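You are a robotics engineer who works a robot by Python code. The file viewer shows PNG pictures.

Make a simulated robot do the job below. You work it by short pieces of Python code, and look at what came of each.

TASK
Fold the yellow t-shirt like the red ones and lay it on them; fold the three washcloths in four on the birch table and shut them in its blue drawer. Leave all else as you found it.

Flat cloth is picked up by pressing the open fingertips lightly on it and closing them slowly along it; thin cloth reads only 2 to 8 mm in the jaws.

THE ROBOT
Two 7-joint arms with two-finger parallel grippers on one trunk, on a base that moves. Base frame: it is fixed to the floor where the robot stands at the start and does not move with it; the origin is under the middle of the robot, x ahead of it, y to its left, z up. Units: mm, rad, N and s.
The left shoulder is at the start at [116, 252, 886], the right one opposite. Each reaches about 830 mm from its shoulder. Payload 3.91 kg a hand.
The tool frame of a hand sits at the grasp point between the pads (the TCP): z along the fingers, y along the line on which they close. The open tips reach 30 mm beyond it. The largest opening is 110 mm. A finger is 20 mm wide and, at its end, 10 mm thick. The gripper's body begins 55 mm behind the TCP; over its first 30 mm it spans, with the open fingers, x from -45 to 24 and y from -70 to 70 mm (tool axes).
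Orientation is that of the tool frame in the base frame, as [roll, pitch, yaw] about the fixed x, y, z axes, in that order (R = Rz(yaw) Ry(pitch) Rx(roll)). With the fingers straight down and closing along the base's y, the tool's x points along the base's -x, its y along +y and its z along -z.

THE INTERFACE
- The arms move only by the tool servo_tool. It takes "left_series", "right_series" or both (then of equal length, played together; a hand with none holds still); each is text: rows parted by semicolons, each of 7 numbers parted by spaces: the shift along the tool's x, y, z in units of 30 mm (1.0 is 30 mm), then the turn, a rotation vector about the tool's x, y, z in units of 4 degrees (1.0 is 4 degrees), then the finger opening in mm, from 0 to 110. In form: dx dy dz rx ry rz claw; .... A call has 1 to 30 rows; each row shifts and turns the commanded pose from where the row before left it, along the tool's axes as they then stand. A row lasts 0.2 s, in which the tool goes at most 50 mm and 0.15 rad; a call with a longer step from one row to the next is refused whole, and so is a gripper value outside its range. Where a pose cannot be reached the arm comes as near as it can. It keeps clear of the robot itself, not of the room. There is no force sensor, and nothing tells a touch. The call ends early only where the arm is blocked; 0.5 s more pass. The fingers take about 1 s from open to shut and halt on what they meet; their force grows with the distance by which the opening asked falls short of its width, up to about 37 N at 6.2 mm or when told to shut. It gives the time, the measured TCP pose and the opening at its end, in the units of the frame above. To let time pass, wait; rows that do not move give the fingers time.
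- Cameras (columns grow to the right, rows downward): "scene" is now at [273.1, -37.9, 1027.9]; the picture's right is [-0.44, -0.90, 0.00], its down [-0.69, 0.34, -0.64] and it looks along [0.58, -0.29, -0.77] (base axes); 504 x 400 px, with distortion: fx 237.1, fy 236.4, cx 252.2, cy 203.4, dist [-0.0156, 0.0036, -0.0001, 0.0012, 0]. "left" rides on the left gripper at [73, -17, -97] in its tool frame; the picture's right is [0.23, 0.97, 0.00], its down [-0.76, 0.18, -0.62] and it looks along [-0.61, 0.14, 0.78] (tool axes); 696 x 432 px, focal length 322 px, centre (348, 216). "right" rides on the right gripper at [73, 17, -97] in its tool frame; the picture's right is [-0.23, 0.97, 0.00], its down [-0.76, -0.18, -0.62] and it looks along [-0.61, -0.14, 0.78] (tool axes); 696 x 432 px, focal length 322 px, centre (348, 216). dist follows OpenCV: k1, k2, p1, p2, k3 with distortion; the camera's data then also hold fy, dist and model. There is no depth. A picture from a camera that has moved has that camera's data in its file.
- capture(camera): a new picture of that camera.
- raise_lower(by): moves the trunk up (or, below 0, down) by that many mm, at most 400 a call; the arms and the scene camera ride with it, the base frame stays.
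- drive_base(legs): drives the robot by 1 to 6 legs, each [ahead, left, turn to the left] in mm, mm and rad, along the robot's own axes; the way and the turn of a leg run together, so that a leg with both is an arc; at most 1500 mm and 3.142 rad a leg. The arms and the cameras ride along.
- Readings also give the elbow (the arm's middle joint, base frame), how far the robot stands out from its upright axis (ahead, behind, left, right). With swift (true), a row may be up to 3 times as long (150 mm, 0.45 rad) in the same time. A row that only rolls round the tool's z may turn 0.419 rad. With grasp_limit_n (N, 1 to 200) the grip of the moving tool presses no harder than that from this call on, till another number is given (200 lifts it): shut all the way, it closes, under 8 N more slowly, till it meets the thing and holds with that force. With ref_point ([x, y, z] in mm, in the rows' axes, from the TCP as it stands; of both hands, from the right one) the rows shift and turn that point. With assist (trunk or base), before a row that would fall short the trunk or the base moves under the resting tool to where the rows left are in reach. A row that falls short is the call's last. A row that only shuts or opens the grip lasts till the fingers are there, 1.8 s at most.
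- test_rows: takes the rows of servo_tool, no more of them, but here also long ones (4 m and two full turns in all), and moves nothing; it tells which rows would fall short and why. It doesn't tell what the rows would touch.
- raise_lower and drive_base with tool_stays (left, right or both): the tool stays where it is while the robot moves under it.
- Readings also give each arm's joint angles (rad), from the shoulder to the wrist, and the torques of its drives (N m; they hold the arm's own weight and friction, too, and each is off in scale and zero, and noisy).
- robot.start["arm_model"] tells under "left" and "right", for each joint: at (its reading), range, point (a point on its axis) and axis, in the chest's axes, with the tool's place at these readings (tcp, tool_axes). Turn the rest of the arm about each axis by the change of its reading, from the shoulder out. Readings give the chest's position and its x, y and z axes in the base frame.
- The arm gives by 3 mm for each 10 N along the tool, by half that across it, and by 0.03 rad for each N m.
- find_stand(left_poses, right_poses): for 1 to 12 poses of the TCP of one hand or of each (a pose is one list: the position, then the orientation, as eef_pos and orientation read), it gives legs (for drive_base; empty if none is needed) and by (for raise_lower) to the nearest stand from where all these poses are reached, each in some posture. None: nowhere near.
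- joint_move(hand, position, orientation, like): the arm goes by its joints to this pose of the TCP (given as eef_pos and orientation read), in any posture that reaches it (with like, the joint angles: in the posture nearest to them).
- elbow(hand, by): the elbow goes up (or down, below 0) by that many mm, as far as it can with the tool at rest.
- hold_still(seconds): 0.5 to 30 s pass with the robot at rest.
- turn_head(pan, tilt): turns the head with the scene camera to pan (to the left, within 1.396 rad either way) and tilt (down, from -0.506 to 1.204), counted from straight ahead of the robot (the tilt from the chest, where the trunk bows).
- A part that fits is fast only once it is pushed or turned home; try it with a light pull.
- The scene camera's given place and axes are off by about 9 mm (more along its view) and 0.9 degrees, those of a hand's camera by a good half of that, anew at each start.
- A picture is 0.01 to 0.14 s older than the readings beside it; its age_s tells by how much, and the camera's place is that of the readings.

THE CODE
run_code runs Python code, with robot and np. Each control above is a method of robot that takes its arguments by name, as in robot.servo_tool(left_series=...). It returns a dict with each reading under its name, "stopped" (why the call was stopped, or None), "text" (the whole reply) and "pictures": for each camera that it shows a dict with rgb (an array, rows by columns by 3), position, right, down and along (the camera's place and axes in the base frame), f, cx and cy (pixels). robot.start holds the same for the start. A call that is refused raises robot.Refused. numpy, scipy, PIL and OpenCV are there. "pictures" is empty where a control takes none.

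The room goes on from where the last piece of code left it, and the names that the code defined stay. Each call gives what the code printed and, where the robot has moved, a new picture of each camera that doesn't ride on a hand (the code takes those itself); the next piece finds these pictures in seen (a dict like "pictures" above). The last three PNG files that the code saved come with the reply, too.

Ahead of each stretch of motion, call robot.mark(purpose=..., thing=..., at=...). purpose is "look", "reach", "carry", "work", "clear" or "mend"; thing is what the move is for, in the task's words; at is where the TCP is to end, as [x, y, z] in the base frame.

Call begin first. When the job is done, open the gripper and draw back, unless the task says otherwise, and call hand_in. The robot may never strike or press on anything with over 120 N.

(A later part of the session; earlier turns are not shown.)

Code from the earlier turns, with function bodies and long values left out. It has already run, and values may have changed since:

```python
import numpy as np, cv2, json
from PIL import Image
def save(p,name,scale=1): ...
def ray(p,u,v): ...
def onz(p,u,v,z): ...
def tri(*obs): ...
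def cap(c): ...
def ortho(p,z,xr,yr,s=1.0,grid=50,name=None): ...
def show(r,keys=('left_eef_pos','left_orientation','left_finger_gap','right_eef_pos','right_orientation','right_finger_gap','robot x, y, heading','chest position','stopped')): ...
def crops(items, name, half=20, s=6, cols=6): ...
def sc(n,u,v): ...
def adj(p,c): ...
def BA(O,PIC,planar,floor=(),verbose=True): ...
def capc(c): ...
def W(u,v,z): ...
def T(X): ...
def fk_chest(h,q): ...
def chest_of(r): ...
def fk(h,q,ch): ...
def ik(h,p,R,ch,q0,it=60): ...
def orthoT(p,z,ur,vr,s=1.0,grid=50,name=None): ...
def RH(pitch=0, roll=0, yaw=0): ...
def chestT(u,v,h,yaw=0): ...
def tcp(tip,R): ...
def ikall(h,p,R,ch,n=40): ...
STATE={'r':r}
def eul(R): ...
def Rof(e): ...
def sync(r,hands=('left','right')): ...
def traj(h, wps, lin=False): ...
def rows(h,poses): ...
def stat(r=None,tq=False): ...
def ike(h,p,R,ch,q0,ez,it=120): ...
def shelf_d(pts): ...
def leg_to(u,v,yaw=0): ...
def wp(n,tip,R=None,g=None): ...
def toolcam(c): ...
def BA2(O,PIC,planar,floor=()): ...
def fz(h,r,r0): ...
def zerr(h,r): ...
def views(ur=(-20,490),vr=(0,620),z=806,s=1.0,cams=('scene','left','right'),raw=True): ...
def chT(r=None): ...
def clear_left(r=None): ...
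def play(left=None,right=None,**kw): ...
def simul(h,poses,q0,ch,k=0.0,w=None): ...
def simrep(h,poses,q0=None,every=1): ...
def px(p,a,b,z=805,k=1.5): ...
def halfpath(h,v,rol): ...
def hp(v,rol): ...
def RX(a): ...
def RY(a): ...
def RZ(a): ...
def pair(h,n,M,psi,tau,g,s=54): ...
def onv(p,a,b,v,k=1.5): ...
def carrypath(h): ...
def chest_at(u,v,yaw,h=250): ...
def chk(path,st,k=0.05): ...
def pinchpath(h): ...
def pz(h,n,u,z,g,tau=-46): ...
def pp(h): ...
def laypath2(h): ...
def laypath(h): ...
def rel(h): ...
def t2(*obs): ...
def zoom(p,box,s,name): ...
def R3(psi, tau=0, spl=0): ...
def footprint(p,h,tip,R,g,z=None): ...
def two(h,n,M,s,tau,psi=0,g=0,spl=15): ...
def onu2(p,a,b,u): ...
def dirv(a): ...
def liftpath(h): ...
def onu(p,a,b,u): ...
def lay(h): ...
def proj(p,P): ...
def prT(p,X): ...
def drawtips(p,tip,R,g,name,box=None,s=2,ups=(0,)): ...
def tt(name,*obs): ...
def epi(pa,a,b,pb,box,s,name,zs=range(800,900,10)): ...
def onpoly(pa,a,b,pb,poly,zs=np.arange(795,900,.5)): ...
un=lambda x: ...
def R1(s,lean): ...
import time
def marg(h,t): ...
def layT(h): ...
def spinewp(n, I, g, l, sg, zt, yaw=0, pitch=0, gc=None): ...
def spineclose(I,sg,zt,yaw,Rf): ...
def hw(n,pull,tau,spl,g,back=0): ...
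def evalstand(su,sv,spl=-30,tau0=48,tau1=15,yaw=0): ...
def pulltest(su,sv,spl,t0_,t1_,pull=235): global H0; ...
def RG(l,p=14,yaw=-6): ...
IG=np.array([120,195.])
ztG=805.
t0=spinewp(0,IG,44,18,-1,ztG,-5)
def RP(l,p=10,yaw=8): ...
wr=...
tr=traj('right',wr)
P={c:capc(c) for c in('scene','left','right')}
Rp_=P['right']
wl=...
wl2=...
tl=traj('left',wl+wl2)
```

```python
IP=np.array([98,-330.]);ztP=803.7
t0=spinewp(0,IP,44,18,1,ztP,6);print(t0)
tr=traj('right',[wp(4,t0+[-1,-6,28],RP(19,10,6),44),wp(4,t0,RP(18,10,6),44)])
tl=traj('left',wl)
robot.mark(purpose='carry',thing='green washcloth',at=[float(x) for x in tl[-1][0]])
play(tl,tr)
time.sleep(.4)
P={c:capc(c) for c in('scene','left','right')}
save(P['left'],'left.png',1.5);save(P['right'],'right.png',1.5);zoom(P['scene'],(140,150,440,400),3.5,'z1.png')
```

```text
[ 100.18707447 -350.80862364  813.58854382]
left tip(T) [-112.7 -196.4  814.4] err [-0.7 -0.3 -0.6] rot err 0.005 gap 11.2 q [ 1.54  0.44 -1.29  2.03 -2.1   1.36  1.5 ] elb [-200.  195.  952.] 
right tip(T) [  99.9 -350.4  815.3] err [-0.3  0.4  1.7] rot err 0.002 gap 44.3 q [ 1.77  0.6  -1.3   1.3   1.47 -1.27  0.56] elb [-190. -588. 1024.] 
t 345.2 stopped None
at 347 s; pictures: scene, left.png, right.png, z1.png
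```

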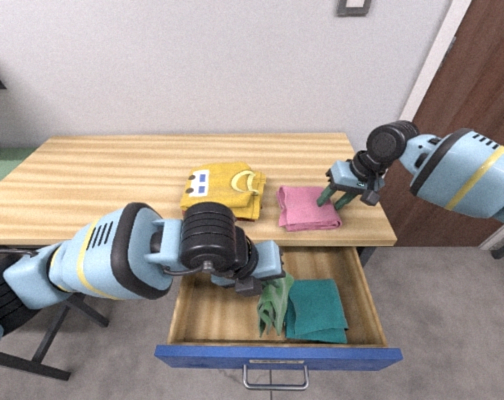

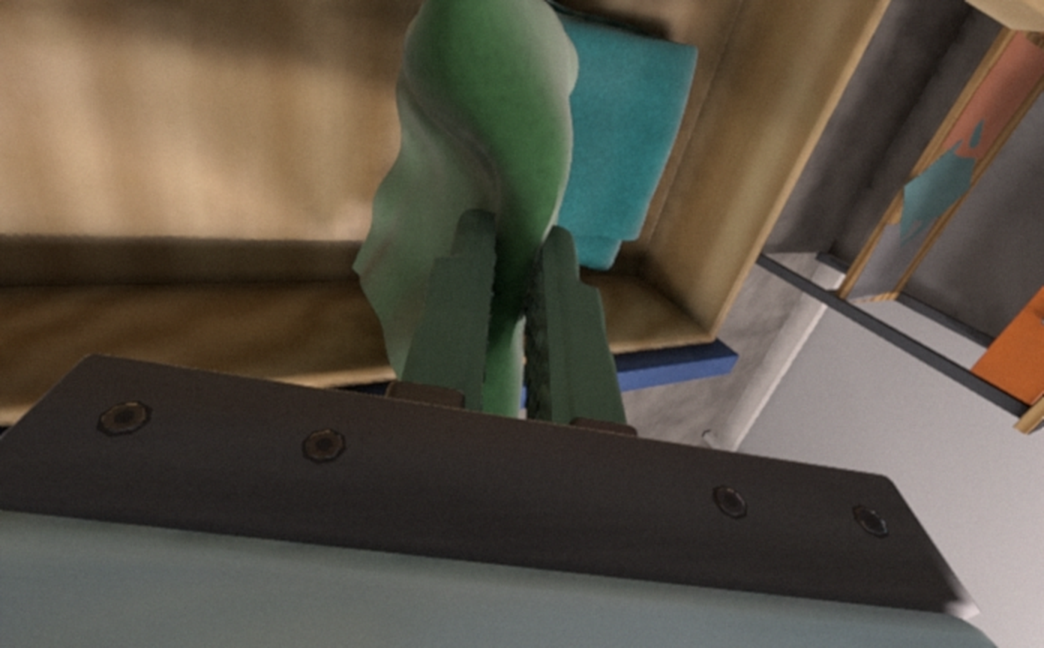

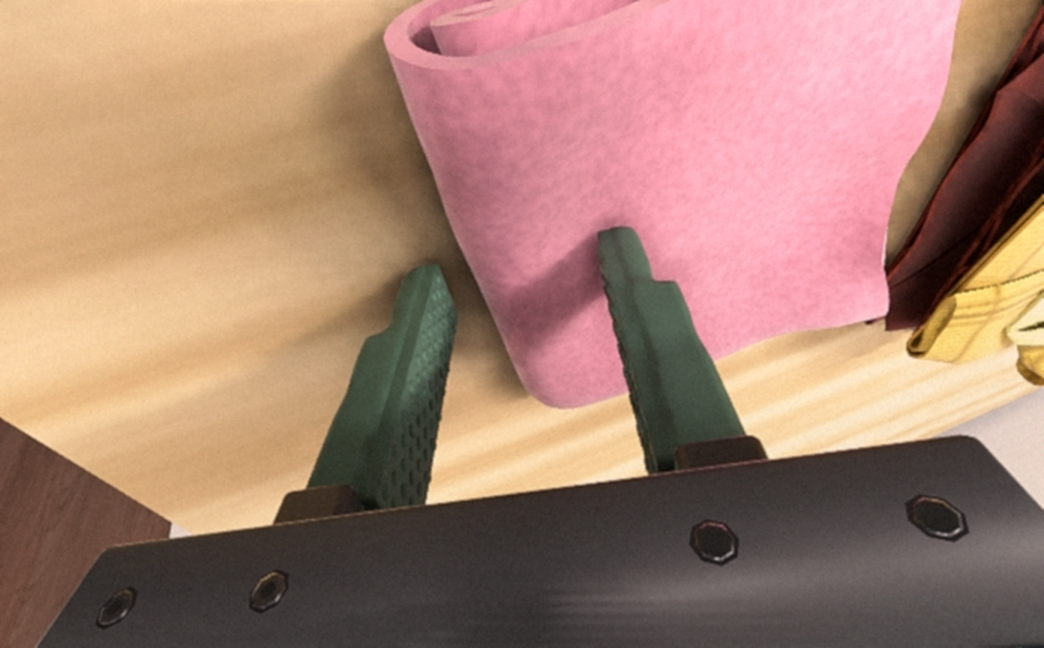

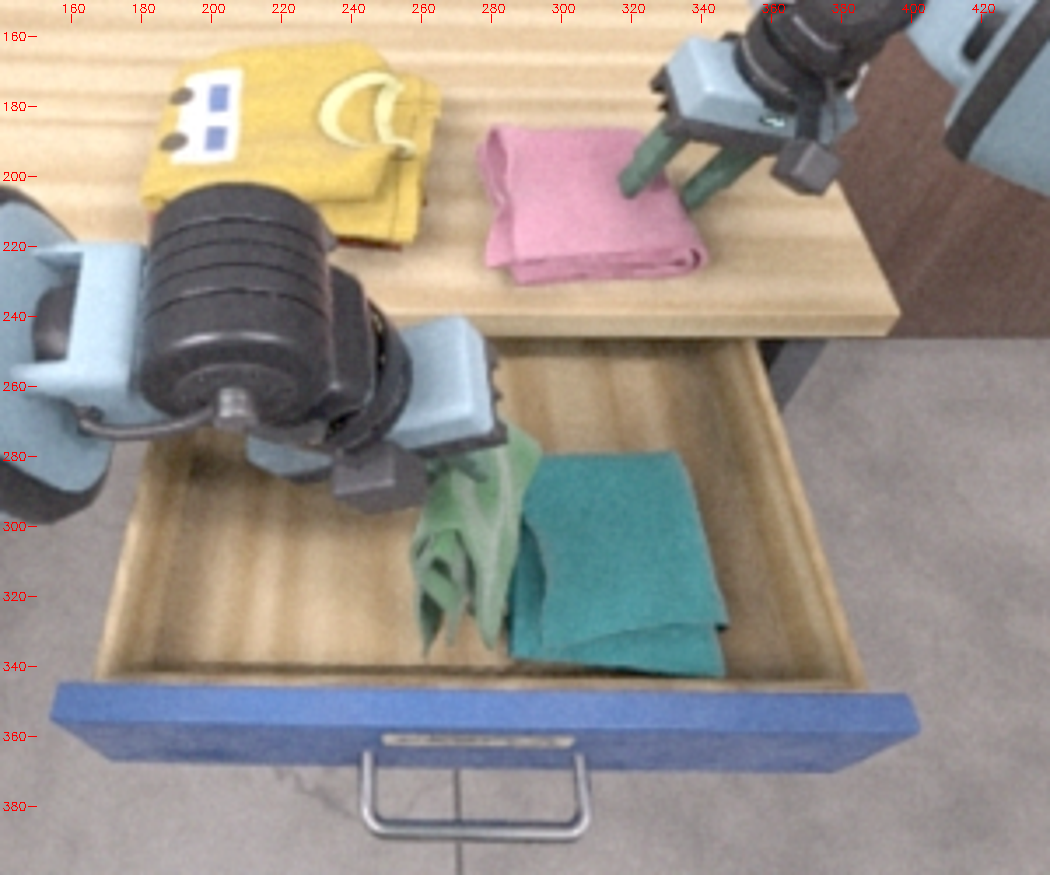

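```python
wl2=[wp(2,(-105,-192,792),RG(34,8,0),0),wp(2,(-104,-150,774),RG(35,8,0),0),wp(2,(-104,-108,742),RG(27,8,0),0),wp(2,(-104,-85,705),RG(14,8,0),0),wp(2,(-104,-79,690),RG(6,8,0),0)]
tl=traj('left',wl2)
tr=traj('right',spineclose(IP,1,ztP+.8,6,lambda l:RP(l,10,6)),True)
play(tl,tr,test=True)
robot.mark(purpose='carry',thing='green washcloth',at=[float(x) for x in tl[-1][0]])
play(tl,tr)
P={c:capc(c) for c in('scene','left','right')}
save(P['left'],'left.png',1.5);save(P['right'],'right.png',1.5);zoom(P['scene'],(140,150,440,400),3.5,'z1.png')
```

```text
every row is in reach
left tip(T) [-103.7  -78.4  691. ] err [0.3 0.7 1. ] rot err 0.005 gap 10.7 q [ 1.43  0.57 -1.43  1.93 -2.26  1.41  1.34] elb [-235.  235.  931.] 
right tip(T) [  98.7 -338.8  816.3] err [-0.3  0.1  1.1] rot err 0.003 gap 8.9 q [ 1.62  0.63 -1.12  1.21  1.75 -1.18  0.34] elb [-209. -599.  991.] 
t 350.3 stopped None
at 350 s; pictures: scene, left.png, right.png, z1.png
```

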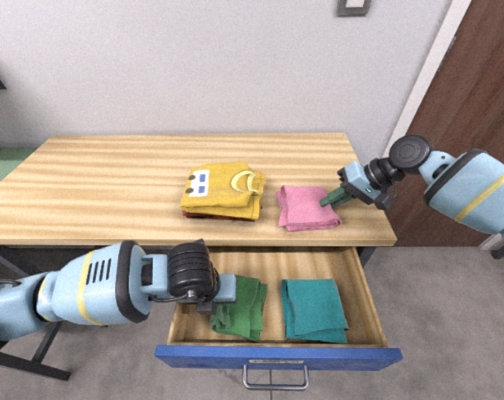

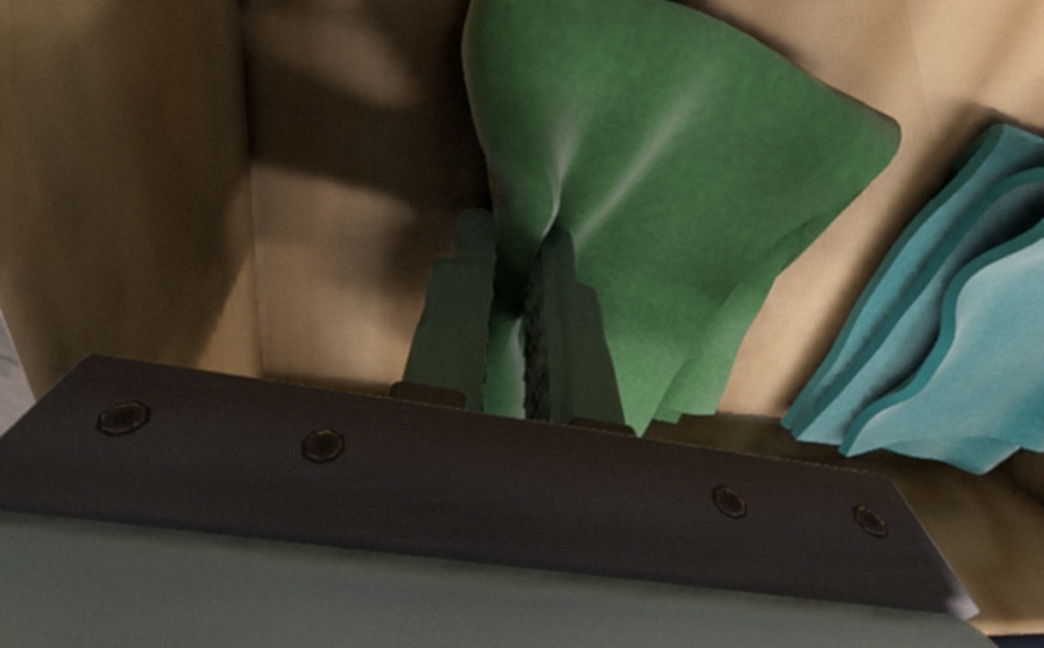

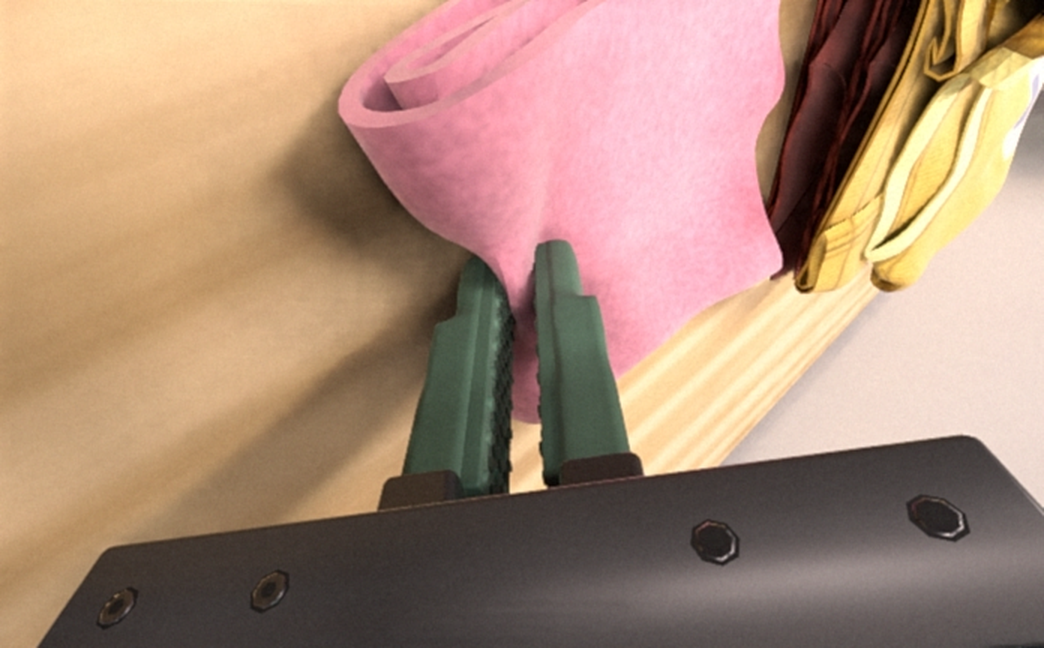

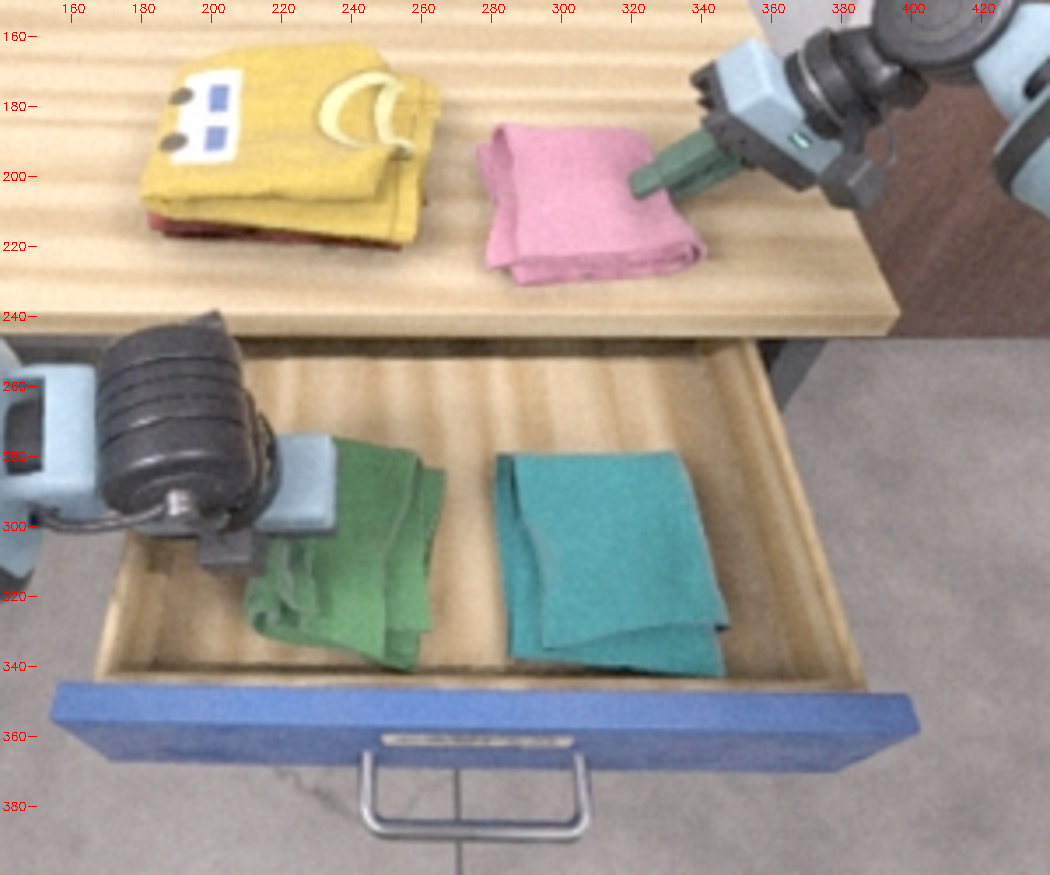

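```python
wl=[wp(2,(-104,-70,694),RG(6,8,0),38),wp(2,(-106,-62,732),RG(8,7,0),40),wp(3,(-112,-45,835),RG(12,5,-4),40),wp(6,(-110,150,900),R3(130,8,-14),30)]
wr=[(3,None,None,0),wp(3,(97,-336,862),RP(39,10,6),0),wp(3,(75,-335,945),RP(34,10,5),0),wp(4,(-60,-300,965),RP(30,10,2),0),wp(4,(-100,-150,935),RP(30,10,0),0),wp(4,(-102,-64,858),RP(32,10,0),0)]
wr2=[wp(2,(-102,-72,824),RP(34,10,0),0),wp(2,(-102,-108,803),RP(35,10,0),0),wp(2,(-102,-148,768),RP(33,10,0),0),wp(2,(-102,-170,728),RP(30,10,0),0),wp(2,(-102,-175,712),RP(28,10,0),0)]
tl=traj('left',wl);tr=traj('right',wr)
simrep('left',tl);simrep('right',traj('right',wr+wr2));play(tl,traj('right',wr+wr2),test=True)
print([T(x[0]+x[1][:,2]*30).round(0).tolist() for x in tr])
```

```text
shelf [589, 586, 580, 571, 559, 547, 538, 532, 528, 527, 529, 530, 540]
left end q [ 1.67  1.34 -1.11  2.29 -1.74  1.44  0.04] elb [-375.  398. 1079.] min elbow z 932 max err 0.0 min margin [1.27 0.99 1.13 0.22 0.6  0.43 1.67]
right end q [ 1.53  0.55 -1.57  1.93  0.91 -0.96  1.5 ] elb [-215. -573.  950.] min elbow z 950 max err 0.0 min margin [1.1  0.67 0.99 0.36 1.1  0.66 1.32]
Traceback (most recent call last):
  File "code193", line 5, in <module>
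    simrep('left',tl);simrep('right',traj('right',wr+wr2));play(tl,traj('right',wr+wr2),test=True)
                                                           ~~~~^^^^^^^^^^^^^^^^^^^^^^^^^^^^^^^^^^^
  File "code31", line 21, in play
    return _play(**{h:p[1:] for h,p in ser.items()},**kw)
  File "code16", line 38, in play
    assert n<=30
           ^^^^^
AssertionError
at 350 s; pictures: none, as the robot has not moved
```

```python
import io,contextlib
def ok(l,r_):
    b=io.StringIO()
    with contextlib.redirect_stdout(b): play(l,r_,test=True)
    print(b.getvalue().strip());return 'every row is in reach' in b.getvalue()
print([T(x[0]+x[1][:,2]*30).round(0).tolist() for x in tr])
if ok(tl,tr):
    robot.mark(purpose='carry',thing='pink washcloth',at=[float(x) for x in tr[-1][0]])
    play(tl,tr)
    time.sleep(.4)
    P={c:capc(c) for c in('scene','left','right')}
    save(P['left'],'left.png',1.5);save(P['right'],'right.png',1.5);zoom(P['scene'],(140,150,440,400),3.5,'z1.png')
```

```text
[[99.0, -339.0, 815.0], [99.0, -339.0, 815.0], [99.0, -339.0, 815.0], [99.0, -338.0, 823.0], [98.0, -337.0, 841.0], [97.0, -336.0, 862.0], [93.0, -336.0, 890.0], [86.0, -336.0, 924.0], [75.0, -335.0, 945.0], [51.0, -331.0, 953.0], [10.0, -323.0, 959.0], [-31.0, -312.0, 964.0], [-60.0, -300.0, 965.0], [-76.0, -274.0, 962.0], [-88.0, -232.0, 955.0], [-96.0, -186.0, 946.0], [-100.0, -150.0, 935.0], [-101.0, -124.0, 922.0], [-102.0, -100.0, 904.0], [-103.0, -80.0, 882.0], [-102.0, -64.0, 858.0]]
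every row is in reach
left tip(T) [-110.4  150.1  900.1] err [-0.4 -0.1  0.1] rot err 0.004 gap 29.5 q [ 1.68  1.34 -1.11  2.3  -1.74  1.44  0.04] elb [-374.  398. 1078.] 
right tip(T) [-102.3  -63.5  857.8] err [-0.4  0.4 -0.3] rot err 0.008 gap 8.6 q [ 1.75  0.27 -1.43  1.92  1.07 -1.18  1.68] elb [-158. -485. 1002.] 
t 355.4 stopped None
at 357 s; pictures: scene, left.png, right.png, z1.png
```

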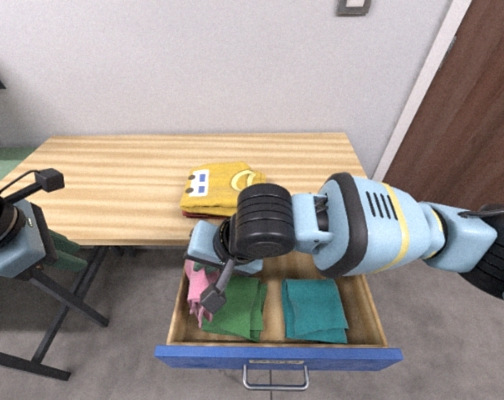

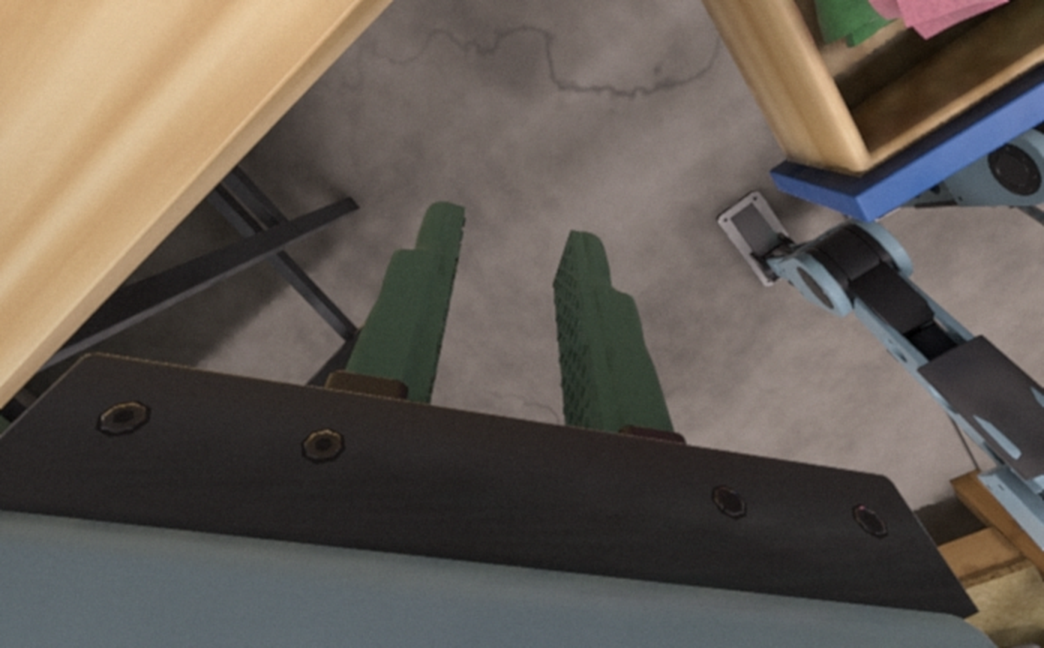

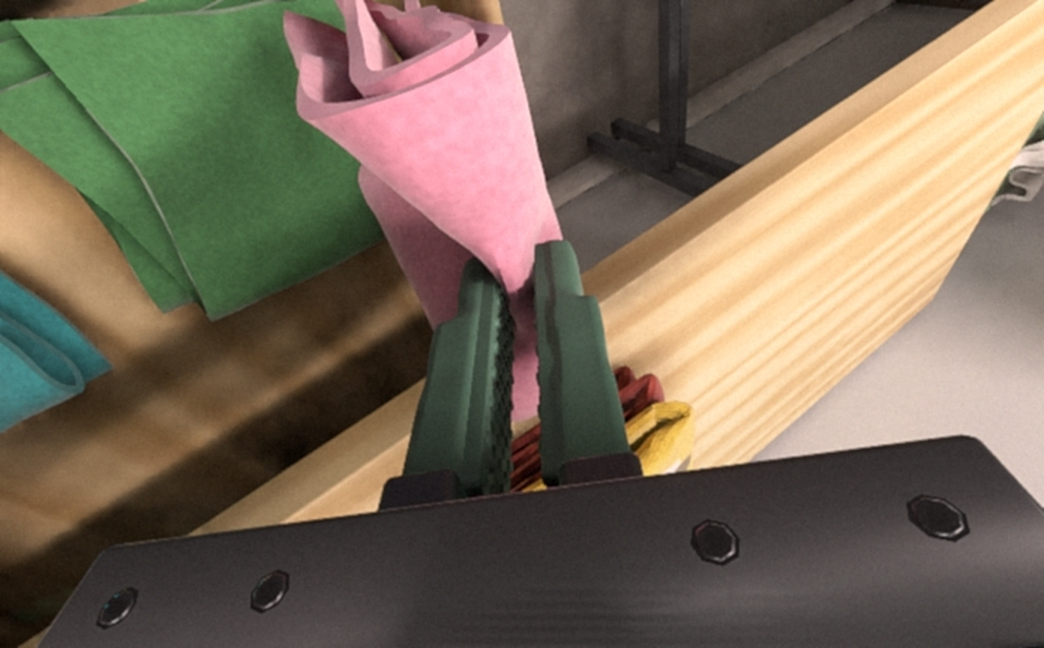

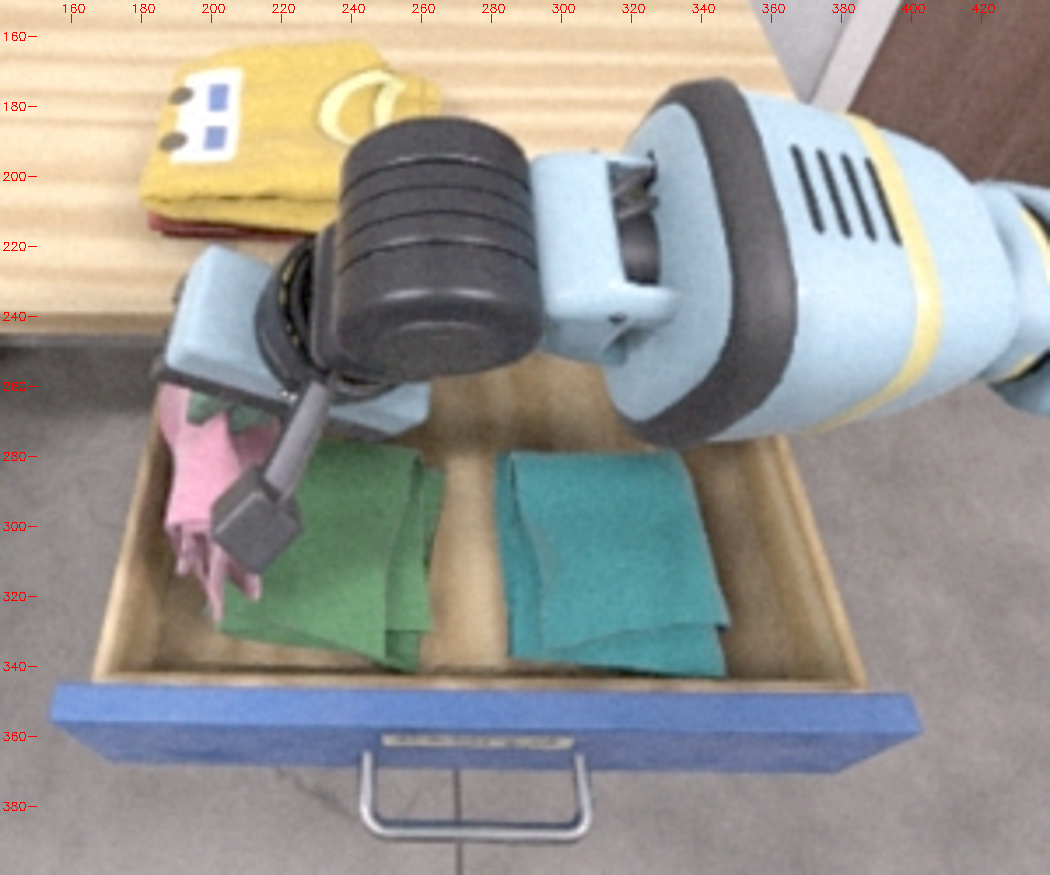

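```python
Sx,Rx,Lx=P['scene'],P['right'],P['left']
tt('bottom layer corner',(Sx,213,320.5),(Rx,285/1.5,12/1.5))
tt('bottom layer corner L',(Rx,285/1.5,12/1.5),(Lx,925/1.5,39/1.5))
for a,b in((202,326),(191,314),(213,320.5)): print([onu(Sx,a,b,u).round(0) for u in(-185,-170,-155)])
tt('green top near-right',(Sx,249,337),(Rx,14/1.5,20/1.5))
tt('green top far-right',(Sx,259,279),(Rx,214/1.5,320/1.5))
tt('green low far-right',(Sx,266,284),(Rx,166/1.5,311/1.5))
print(px(Sx,203,330,685,1),px(Sx,258,341,678,1))
```

```text
bottom layer corner (array([-159.1,  -71.9,  726.4]), [1.7, 1.7])
bottom layer corner L (array([-167.6,  -64.9,  724.6]), [9.9, 9.9])
[array([-185.,  -63.,  778.]), array([-170.,  -52.,  726.]), array([-155.,  -40.,  674.])]
[array([-185.,  -55.,  842.]), array([-170.,  -43.,  797.]), array([-155.,  -31.,  752.])]
[array([-185.,  -89.,  810.]), array([-170.,  -80.,  762.]), array([-155.,  -71.,  714.])]
green top near-right (array([-181.5, -150.2,  695. ]), [0.4, 0.4])
green top far-right (array([ -56.6, -171.5,  714.9]), [1.6, 1.6])
green low far-right (array([ -61.4, -189.4,  695.4]), [0.4, 0.4])
[-166.5  -46.4  685. ] [-185.2 -169.3  678. ]
at 357 s; pictures: none, as the robot has not moved
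```

```python
wr2=[wp(2,(-102,-58,832),RP(35,8,0),0),wp(2,(-102,-96,811),RP(36,8,0),0),wp(2,(-102,-140,776),RP(35,8,0),0),wp(2,(-102,-168,734),RP(34,8,0),0),wp(2,(-102,-176,714),RP(33,8,0),0)]
tr=traj('right',wr2)
if ok(None,tr):
    robot.mark(purpose='carry',thing='pink washcloth',at=[float(x) for x in tr[-1][0]])
    play(None,tr)
    P={c:capc(c) for c in('scene','left','right')}
    save(P['right'],'right.png',1.5);zoom(P['scene'],(140,200,400,380),4,'z1.png')
```

```text
every row is in reach
left tip(T) [-110.3  150.2  900.4] err [-0.3  0.   0.4] rot err 0.004 gap 29.5 q [ 1.68  1.34 -1.11  2.3  -1.74  1.44  0.04] elb [-374.  398. 1079.] 
right tip(T) [-101.8 -175.3  713.9] err [-0.   0.7 -0.1] rot err 0.004 gap 8.6 q [ 1.52  0.6  -1.56  1.92  0.99 -0.86  1.41] elb [-222. -586.  949.] 
t 360.4 stopped None
at 361 s; pictures: scene, right.png, z1.png
```

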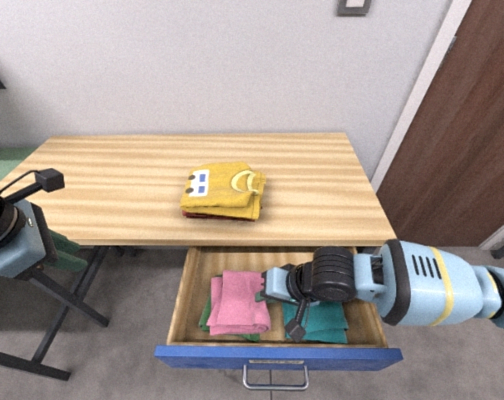

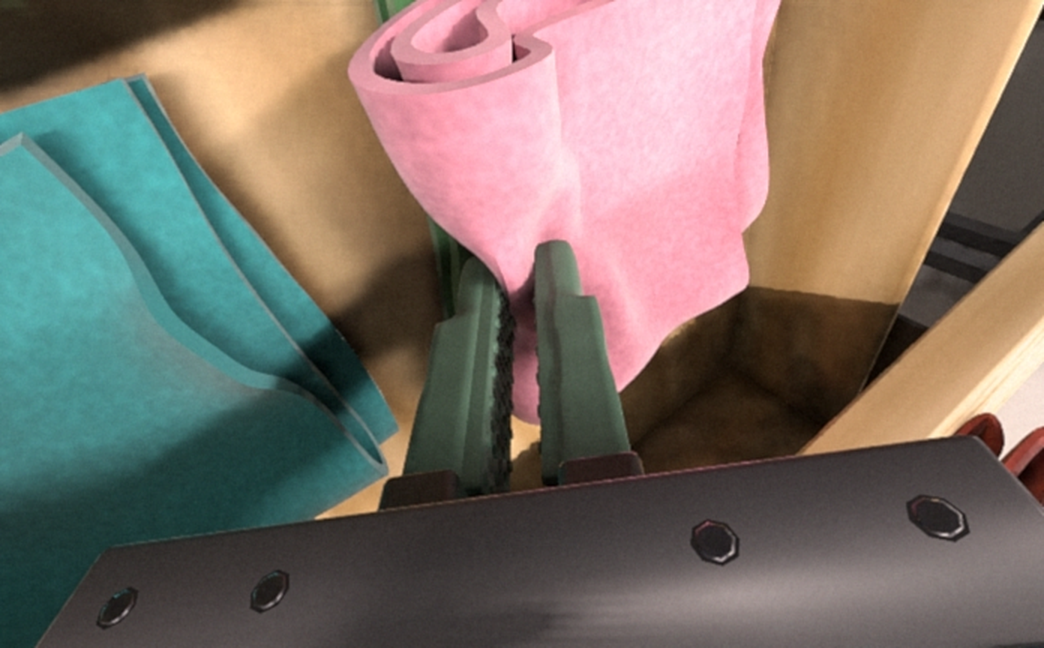

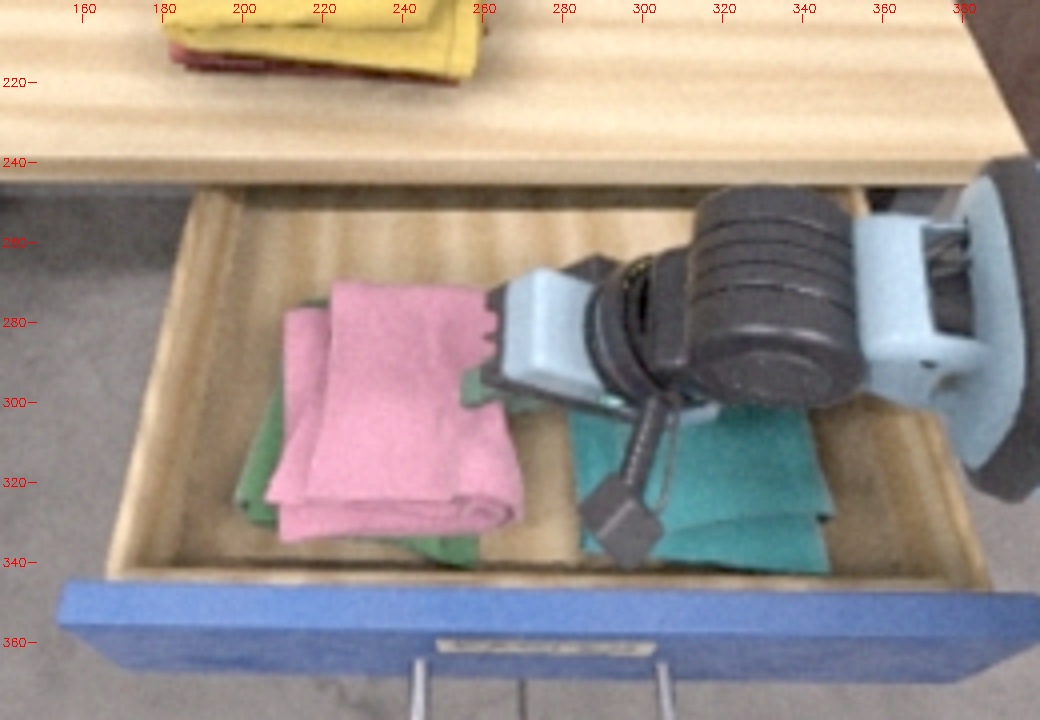

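```python
wr=[wp(1,(-102,-183,713),RP(33,8,0),0),wp(2,(-102,-191,717),RP(33,8,0),34),wp(2,(-102,-218,745),RP(32,8,0),36),wp(5,(-95,-330,880),RP(28,8,0),36)]
tr=traj('right',wr)
if ok(None,tr):
    robot.mark(purpose='clear',thing='pink washcloth',at=[float(x) for x in tr[-1][0]])
    play(None,tr)
    time.sleep(.5)
    P={c:capc(c) for c in('scene','left','right')}
    save(P['right'],'right.png',1.5);zoom(P['scene'],(140,200,400,380),4,'z1.png')
    Image.fromarray(orthoT(P['scene'],700,(-215,0),(-410,0),2.4)).save('o1.png')
```

```text
every row is in reach
left tip(T) [-110.4  150.3  899.8] err [-0.4  0.2 -0.2] rot err 0.003 gap 29.5 q [ 1.68  1.34 -1.11  2.3  -1.74  1.44  0.04] elb [-374.  398. 1079.] 
right tip(T) [ -95.8 -329.2  880. ] err [-0.8  0.7 -0. ] rot err 0.003 gap 36.0 q [ 1.81  1.05 -1.37  2.2   1.52 -1.12  1.15] elb [-284. -698. 1061.] 
t 363.1 stopped None
at 363 s; pictures: scene, right.png, z1.png, o1.png
```

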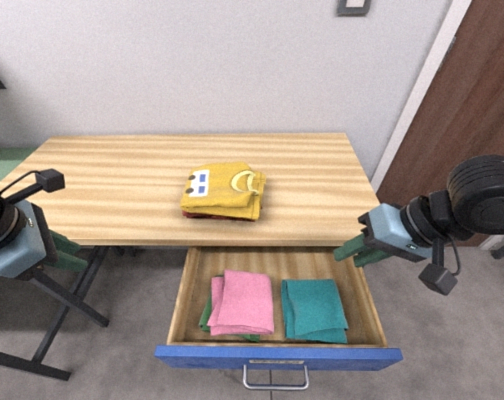

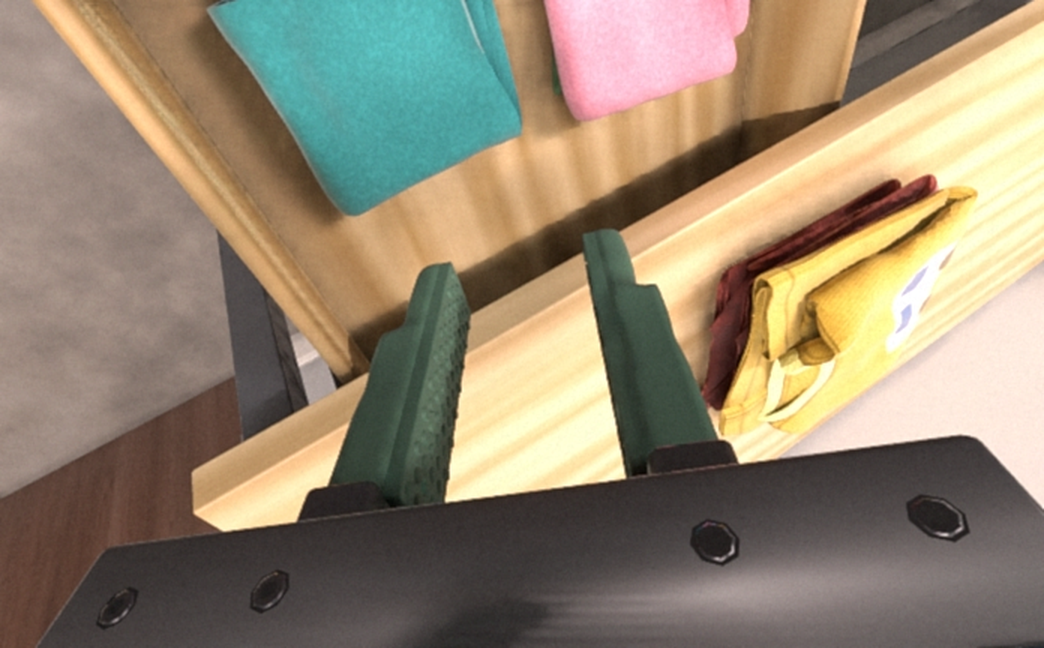

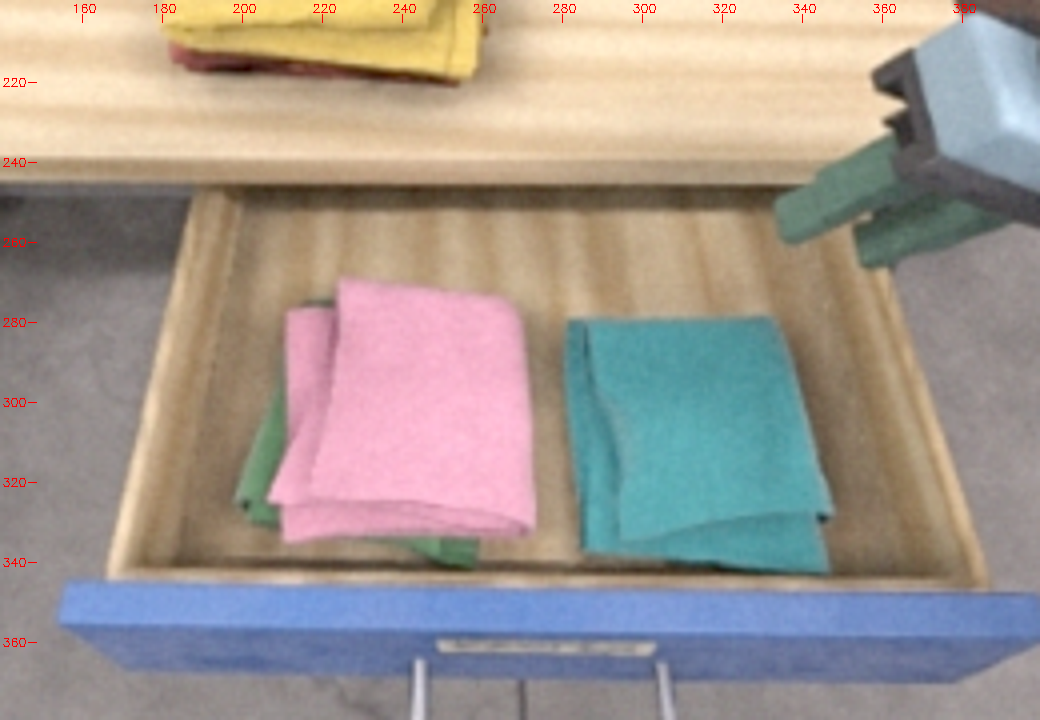

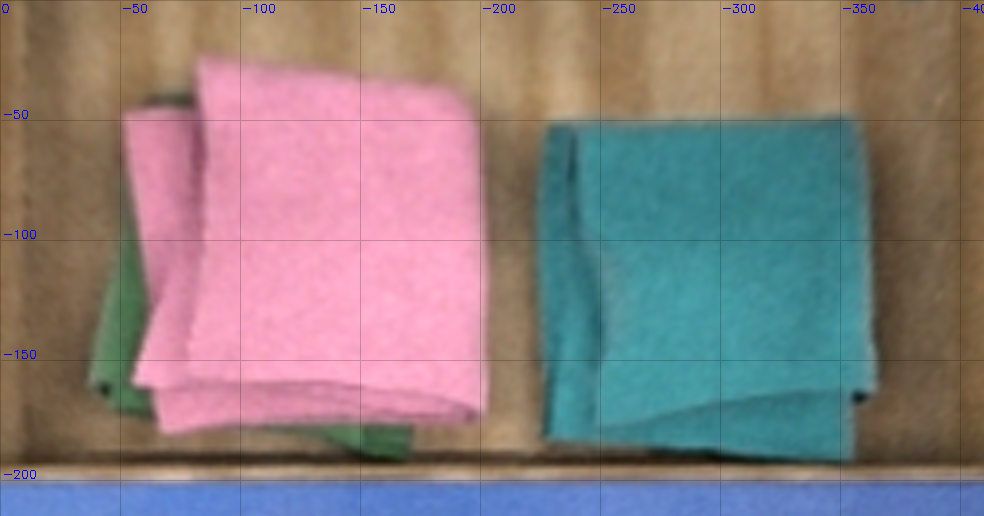

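```python
Sy,Ry=P['scene'],P['right']
tt('pink top far-left',(Sy,224,269.5),(Ry,735/1.5,68/1.5))
tt('pink far-right',(Sy,267,275),(Ry,583/1.5,118/1.5))
tt('pink low far-left',(Sy,211,277),(Ry,747/1.5,28/1.5))
tt('teal far-right',(Sy,333,279.5),(Ry,348/1.5,213/1.5))
print('panel near top edge',px(Sy,275,358.5,767,1),'bar',px(Sy,275,386.5,698.5,1))
wr=[wp(4,(-200,-285,850),RH(8,22,0),10),wp(3,(-256,-225,795),RH(12,15,0),0),wp(3,(-255,-208,724),RH(15,12,0),0)]
wr2=[wp(2,(-238,-207,724),RH(16,12,0),0),wp(10,(-20,-205,724),RH(34,10,0),0),wp(3,(-2,-205,724),RH(35,10,0),0)]
tr=traj('right',wr+wr2);simrep('right',tr);ok(None,tr)
print([T(x[0]+x[1][:,2]*30).round(0).tolist() for x in tr])
```

```text
pink top far-left (array([-39.8, -86. , 730. ]), [1.4, 1.4])
pink far-right (array([ -39.1, -192.4,  699.6]), [0.5, 0.5])
pink low far-left (array([-49.7, -51.8, 707.1]), [0.4, 0.4])
teal far-right (array([ -42.8, -362. ,  684. ]), [0.2, 0.2])
panel near top edge [-234.1 -199.1  767. ] bar [-267.2 -201.1  698.5]
right end q [ 1.7   0.41 -1.76  1.82  0.49 -1.2   1.75] elb [-178. -530.  983.] min elbow z 939 max err 26.5 min margin [1.16 0.81 0.73 0.   1.41 0.46 0.98]
right hand would fall short: row 4, 5, 6, 7 (row 4: joint 4 at its end (1 is at the shoulder); short by 7.0 mm and 0.0 rad; another posture of the arm reaches the last pose; with assist the robot looks for a place from which the rows are in reach)
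[[-124.0, -322.0, 877.0], [-151.0, -312.0, 870.0], [-177.0, -299.0, 861.0], [-200.0, -285.0, 850.0], [-224.0, -265.0, 835.0], [-246.0, -241.0, 816.0], [-256.0, -225.0, 795.0], [-256.0, -217.0, 767.0], [-255.0, -211.0, 738.0], [-255.0, -208.0, 724.0], [-249.0, -207.0, 724.0], [-238.0, -207.0, 724.0], [-224.0, -207.0, 724.0], [-204.0, -206.0, 724.0], [-180.0, -206.0, 724.0], [-153.0, -206.0, 724.0], [-126.0, -205.0, 724.0], [-98.0, -205.0, 724.0], [-73.0, -205.0, 724.0], [-50.0, -205.0, 724.0], [-32.0, -205.0, 724.0], [-20.0, -205.0, 724.0], [-12.0, -205.0, 724.0], [-6.0, -205.0, 724.0], [-2.0, -205.0, 724.0]]
at 363 s; pictures: scene
```

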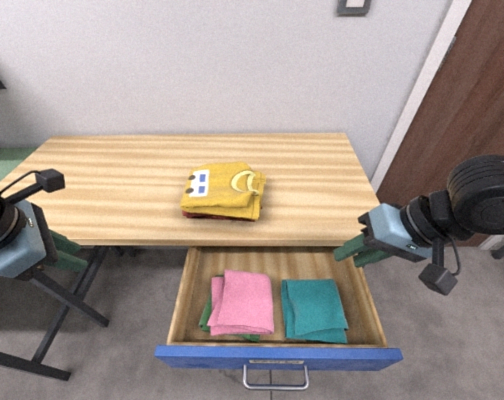

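```python
wr=[wp(4,(-175,-235,840),RH(4,13,0),10),wp(3,(-256,-204,792),RH(8,5,0),0),wp(3,(-255,-203,724),RH(13,4,0),0)]
wr2=[wp(2,(-238,-203,724),RH(15,4,0),0),wp(11,(-22,-203,724),RH(34,6,0),0),wp(3,(-5,-203,724),RH(35,6,0),0)]
tr=traj('right',wr+wr2);simrep('right',tr)
print([T(x[0]+x[1][:,2]*30).round(0).tolist() for x in tr][:12])
if ok(None,tr):
    robot.mark(purpose='work',thing='blue drawer',at=[float(x) for x in tr[-1][0]])
    play(None,tr)
    P={c:capc(c) for c in('scene','left','right')}
    save(P['right'],'right.png',1.5);save(P['left'],'left.png',1.5)
```

```text
right end q [ 1.81  0.34 -1.89  1.8   0.55 -1.22  1.82] elb [-161. -509. 1012.] min elbow z 971 max err 0.0 min margin [1.11 0.7  0.66 0.12 1.41 0.41 0.89]
[[-112.0, -300.0, 872.0], [-131.0, -274.0, 863.0], [-152.0, -252.0, 852.0], [-175.0, -235.0, 840.0], [-206.0, -221.0, 826.0], [-240.0, -209.0, 810.0], [-256.0, -204.0, 792.0], [-256.0, -204.0, 766.0], [-256.0, -203.0, 738.0], [-255.0, -203.0, 724.0], [-249.0, -203.0, 724.0], [-238.0, -203.0, 724.0]]
every row is in reach
left tip(T) [-110.7  150.3  900.1] err [-0.7  0.1  0.1] rot err 0.004 gap 29.5 q [ 1.68  1.34 -1.11  2.3  -1.74  1.44  0.04] elb [-374.  398. 1079.] 
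right tip(T) [  -5.5 -202.4  723.9] err [-0.4  0.5 -0. ] rot err 0.005 gap 0.0 q [ 1.82  0.34 -1.9   1.8   0.56 -1.21  1.83] elb [-159. -508. 1014.] 
t 368.6 stopped None
at 369 s; pictures: scene, right.png, left.png
```

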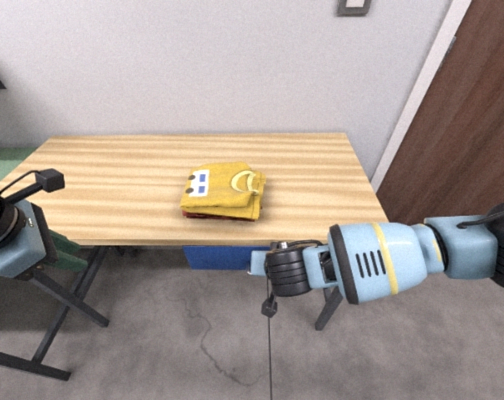

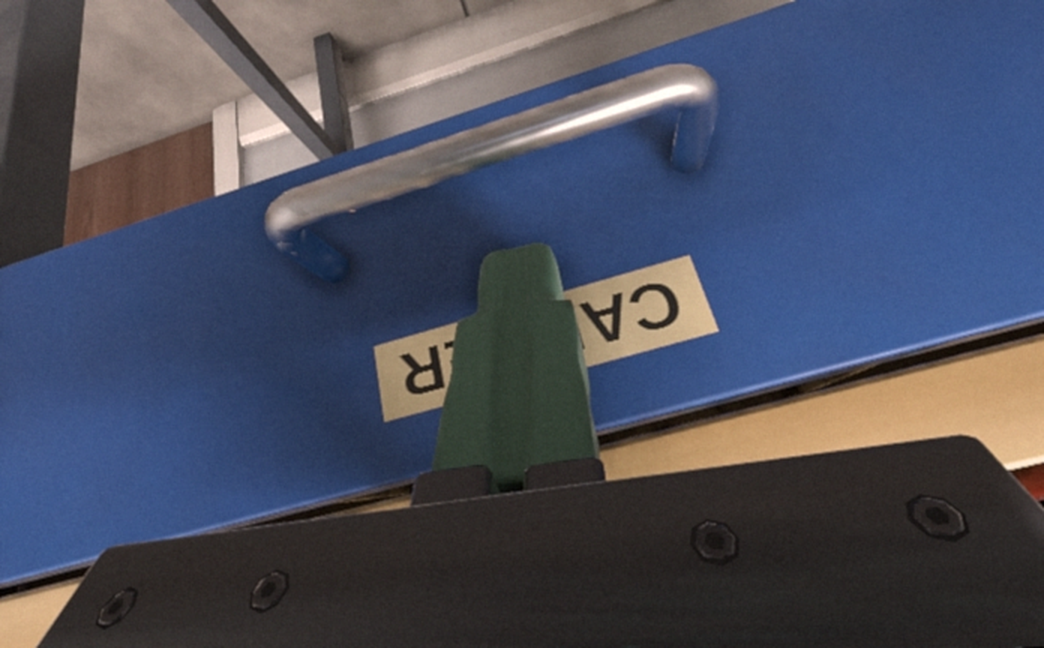

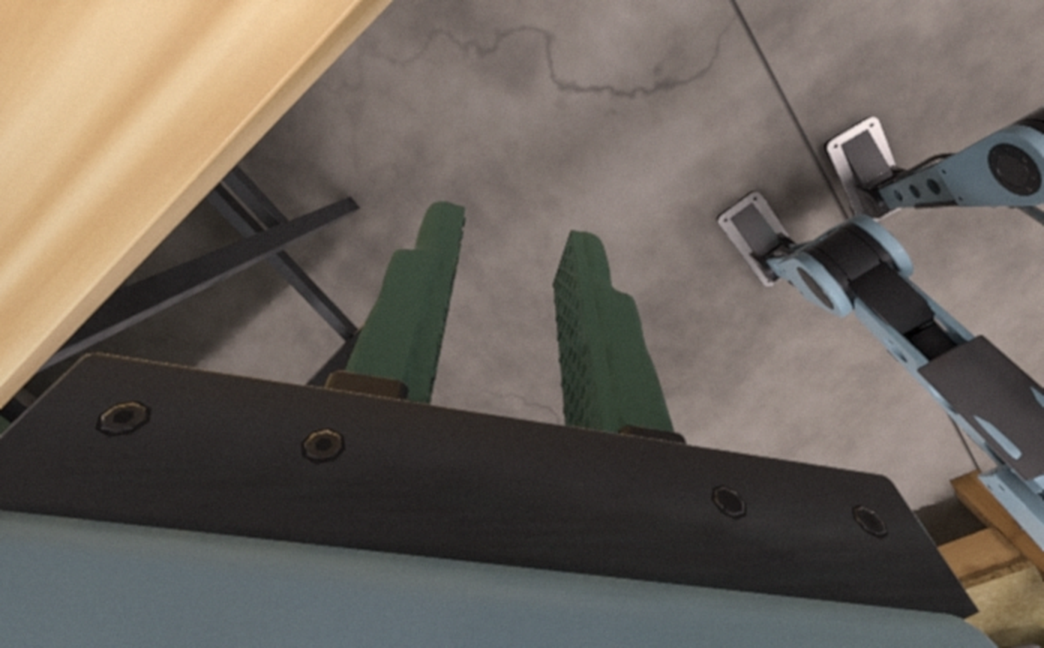

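```python
for u in(2.5,5.5,8.5):
    tr=traj('right',[wp(2,(u,-203,724),RH(35,6,0),0)])
    robot.mark(purpose='work',thing='blue drawer',at=[float(x) for x in tr[-1][0]])
    play(None,tr)
    rr=STATE['r'];tip=T(np.array(rr['right_eef_pos'])+Rof(rr['right_orientation'])[:,2]*30)
    if u-tip[0]>1.6: break
save(capc('right'),'right.png',1.5)
```

```text
left tip(T) [-110.7  150.2  900.1] err [-0.7  0.   0.1] rot err 0.004 gap 29.5 q [ 1.68  1.34 -1.11  2.3  -1.74  1.44  0.04] elb [-374.  398. 1079.] 
right tip(T) [   1.5 -202.4  724. ] err [-0.9  0.5  0.1] rot err 0.005 gap 0.0 q [ 1.82  0.34 -1.89  1.78  0.57 -1.2   1.81] elb [-159. -507. 1014.] 
t 369.3 stopped None
left tip(T) [-111.3  150.2  900.4] err [-1.3  0.   0.4] rot err 0.004 gap 29.5 q [ 1.68  1.34 -1.11  2.3  -1.74  1.44  0.04] elb [-374.  398. 1079.] 
right tip(T) [   1.6 -202.4  724. ] err [-3.8  0.3  0.2] rot err 0.007 gap 0.0 q [ 1.82  0.34 -1.89  1.78  0.58 -1.2   1.81] elb [-159. -507. 1014.] 
t 369.9 stopped None
at 370 s; pictures: scene, right.png
```

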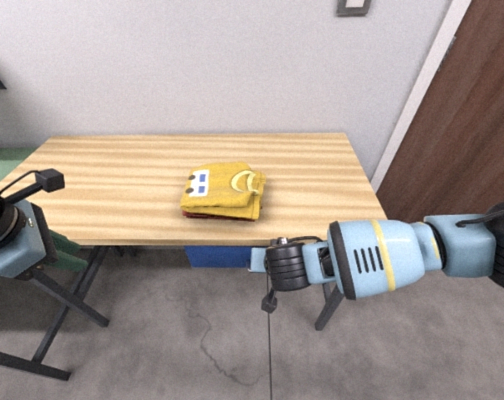

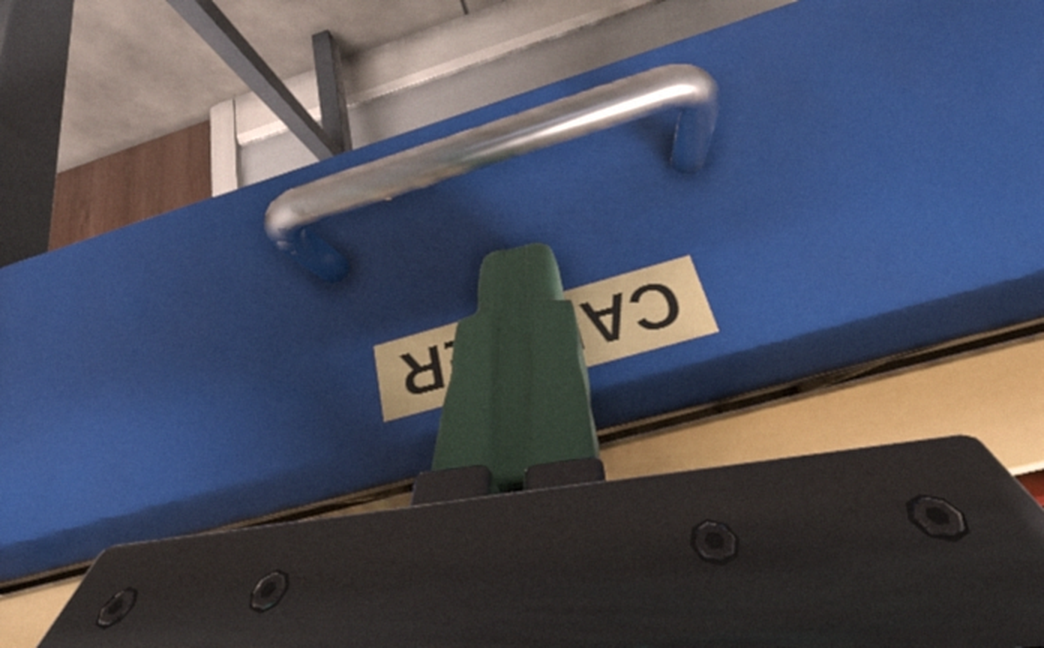

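```python
tr=traj('right',[wp(3,(-38,-205,762),RH(33,6,0),0),wp(7,(-115,-430,900),RH(15,12,0),80)])
tl=traj('left',[(10,None,None,80)])
if ok(tl,tr):
    robot.mark(purpose='clear',thing='blue drawer',at=[float(x) for x in tr[-1][0]])
    play(tl,tr)
    time.sleep(1)
    P={c:capc(c) for c in('scene','left','right')}
    save(P['right'],'right.png',1.5);zoom(P['scene'],(150,140,400,300),4.2,'z1.png')
    print('bar',px(P['scene'],271,271,698.5,1))
```

```text
every row is in reach
left tip(T) [-110.6  150.8  900.3] err [-0.6  0.8  0.3] rot err 0.003 gap 79.4 q [ 1.68  1.35 -1.11  2.3  -1.74  1.44  0.04] elb [-375.  399. 1079.] 
right tip(T) [-115.4 -428.4  900. ] err [-0.6  1.6 -0. ] rot err 0.005 gap 80.0 q [ 2.2   1.26 -1.69  2.36  1.44 -1.23  1.15] elb [-340. -733. 1117.] 
t 372.7 stopped None
bar [ -28.  -202.8  698.5]
at 373 s; pictures: scene, right.png, z1.png
```

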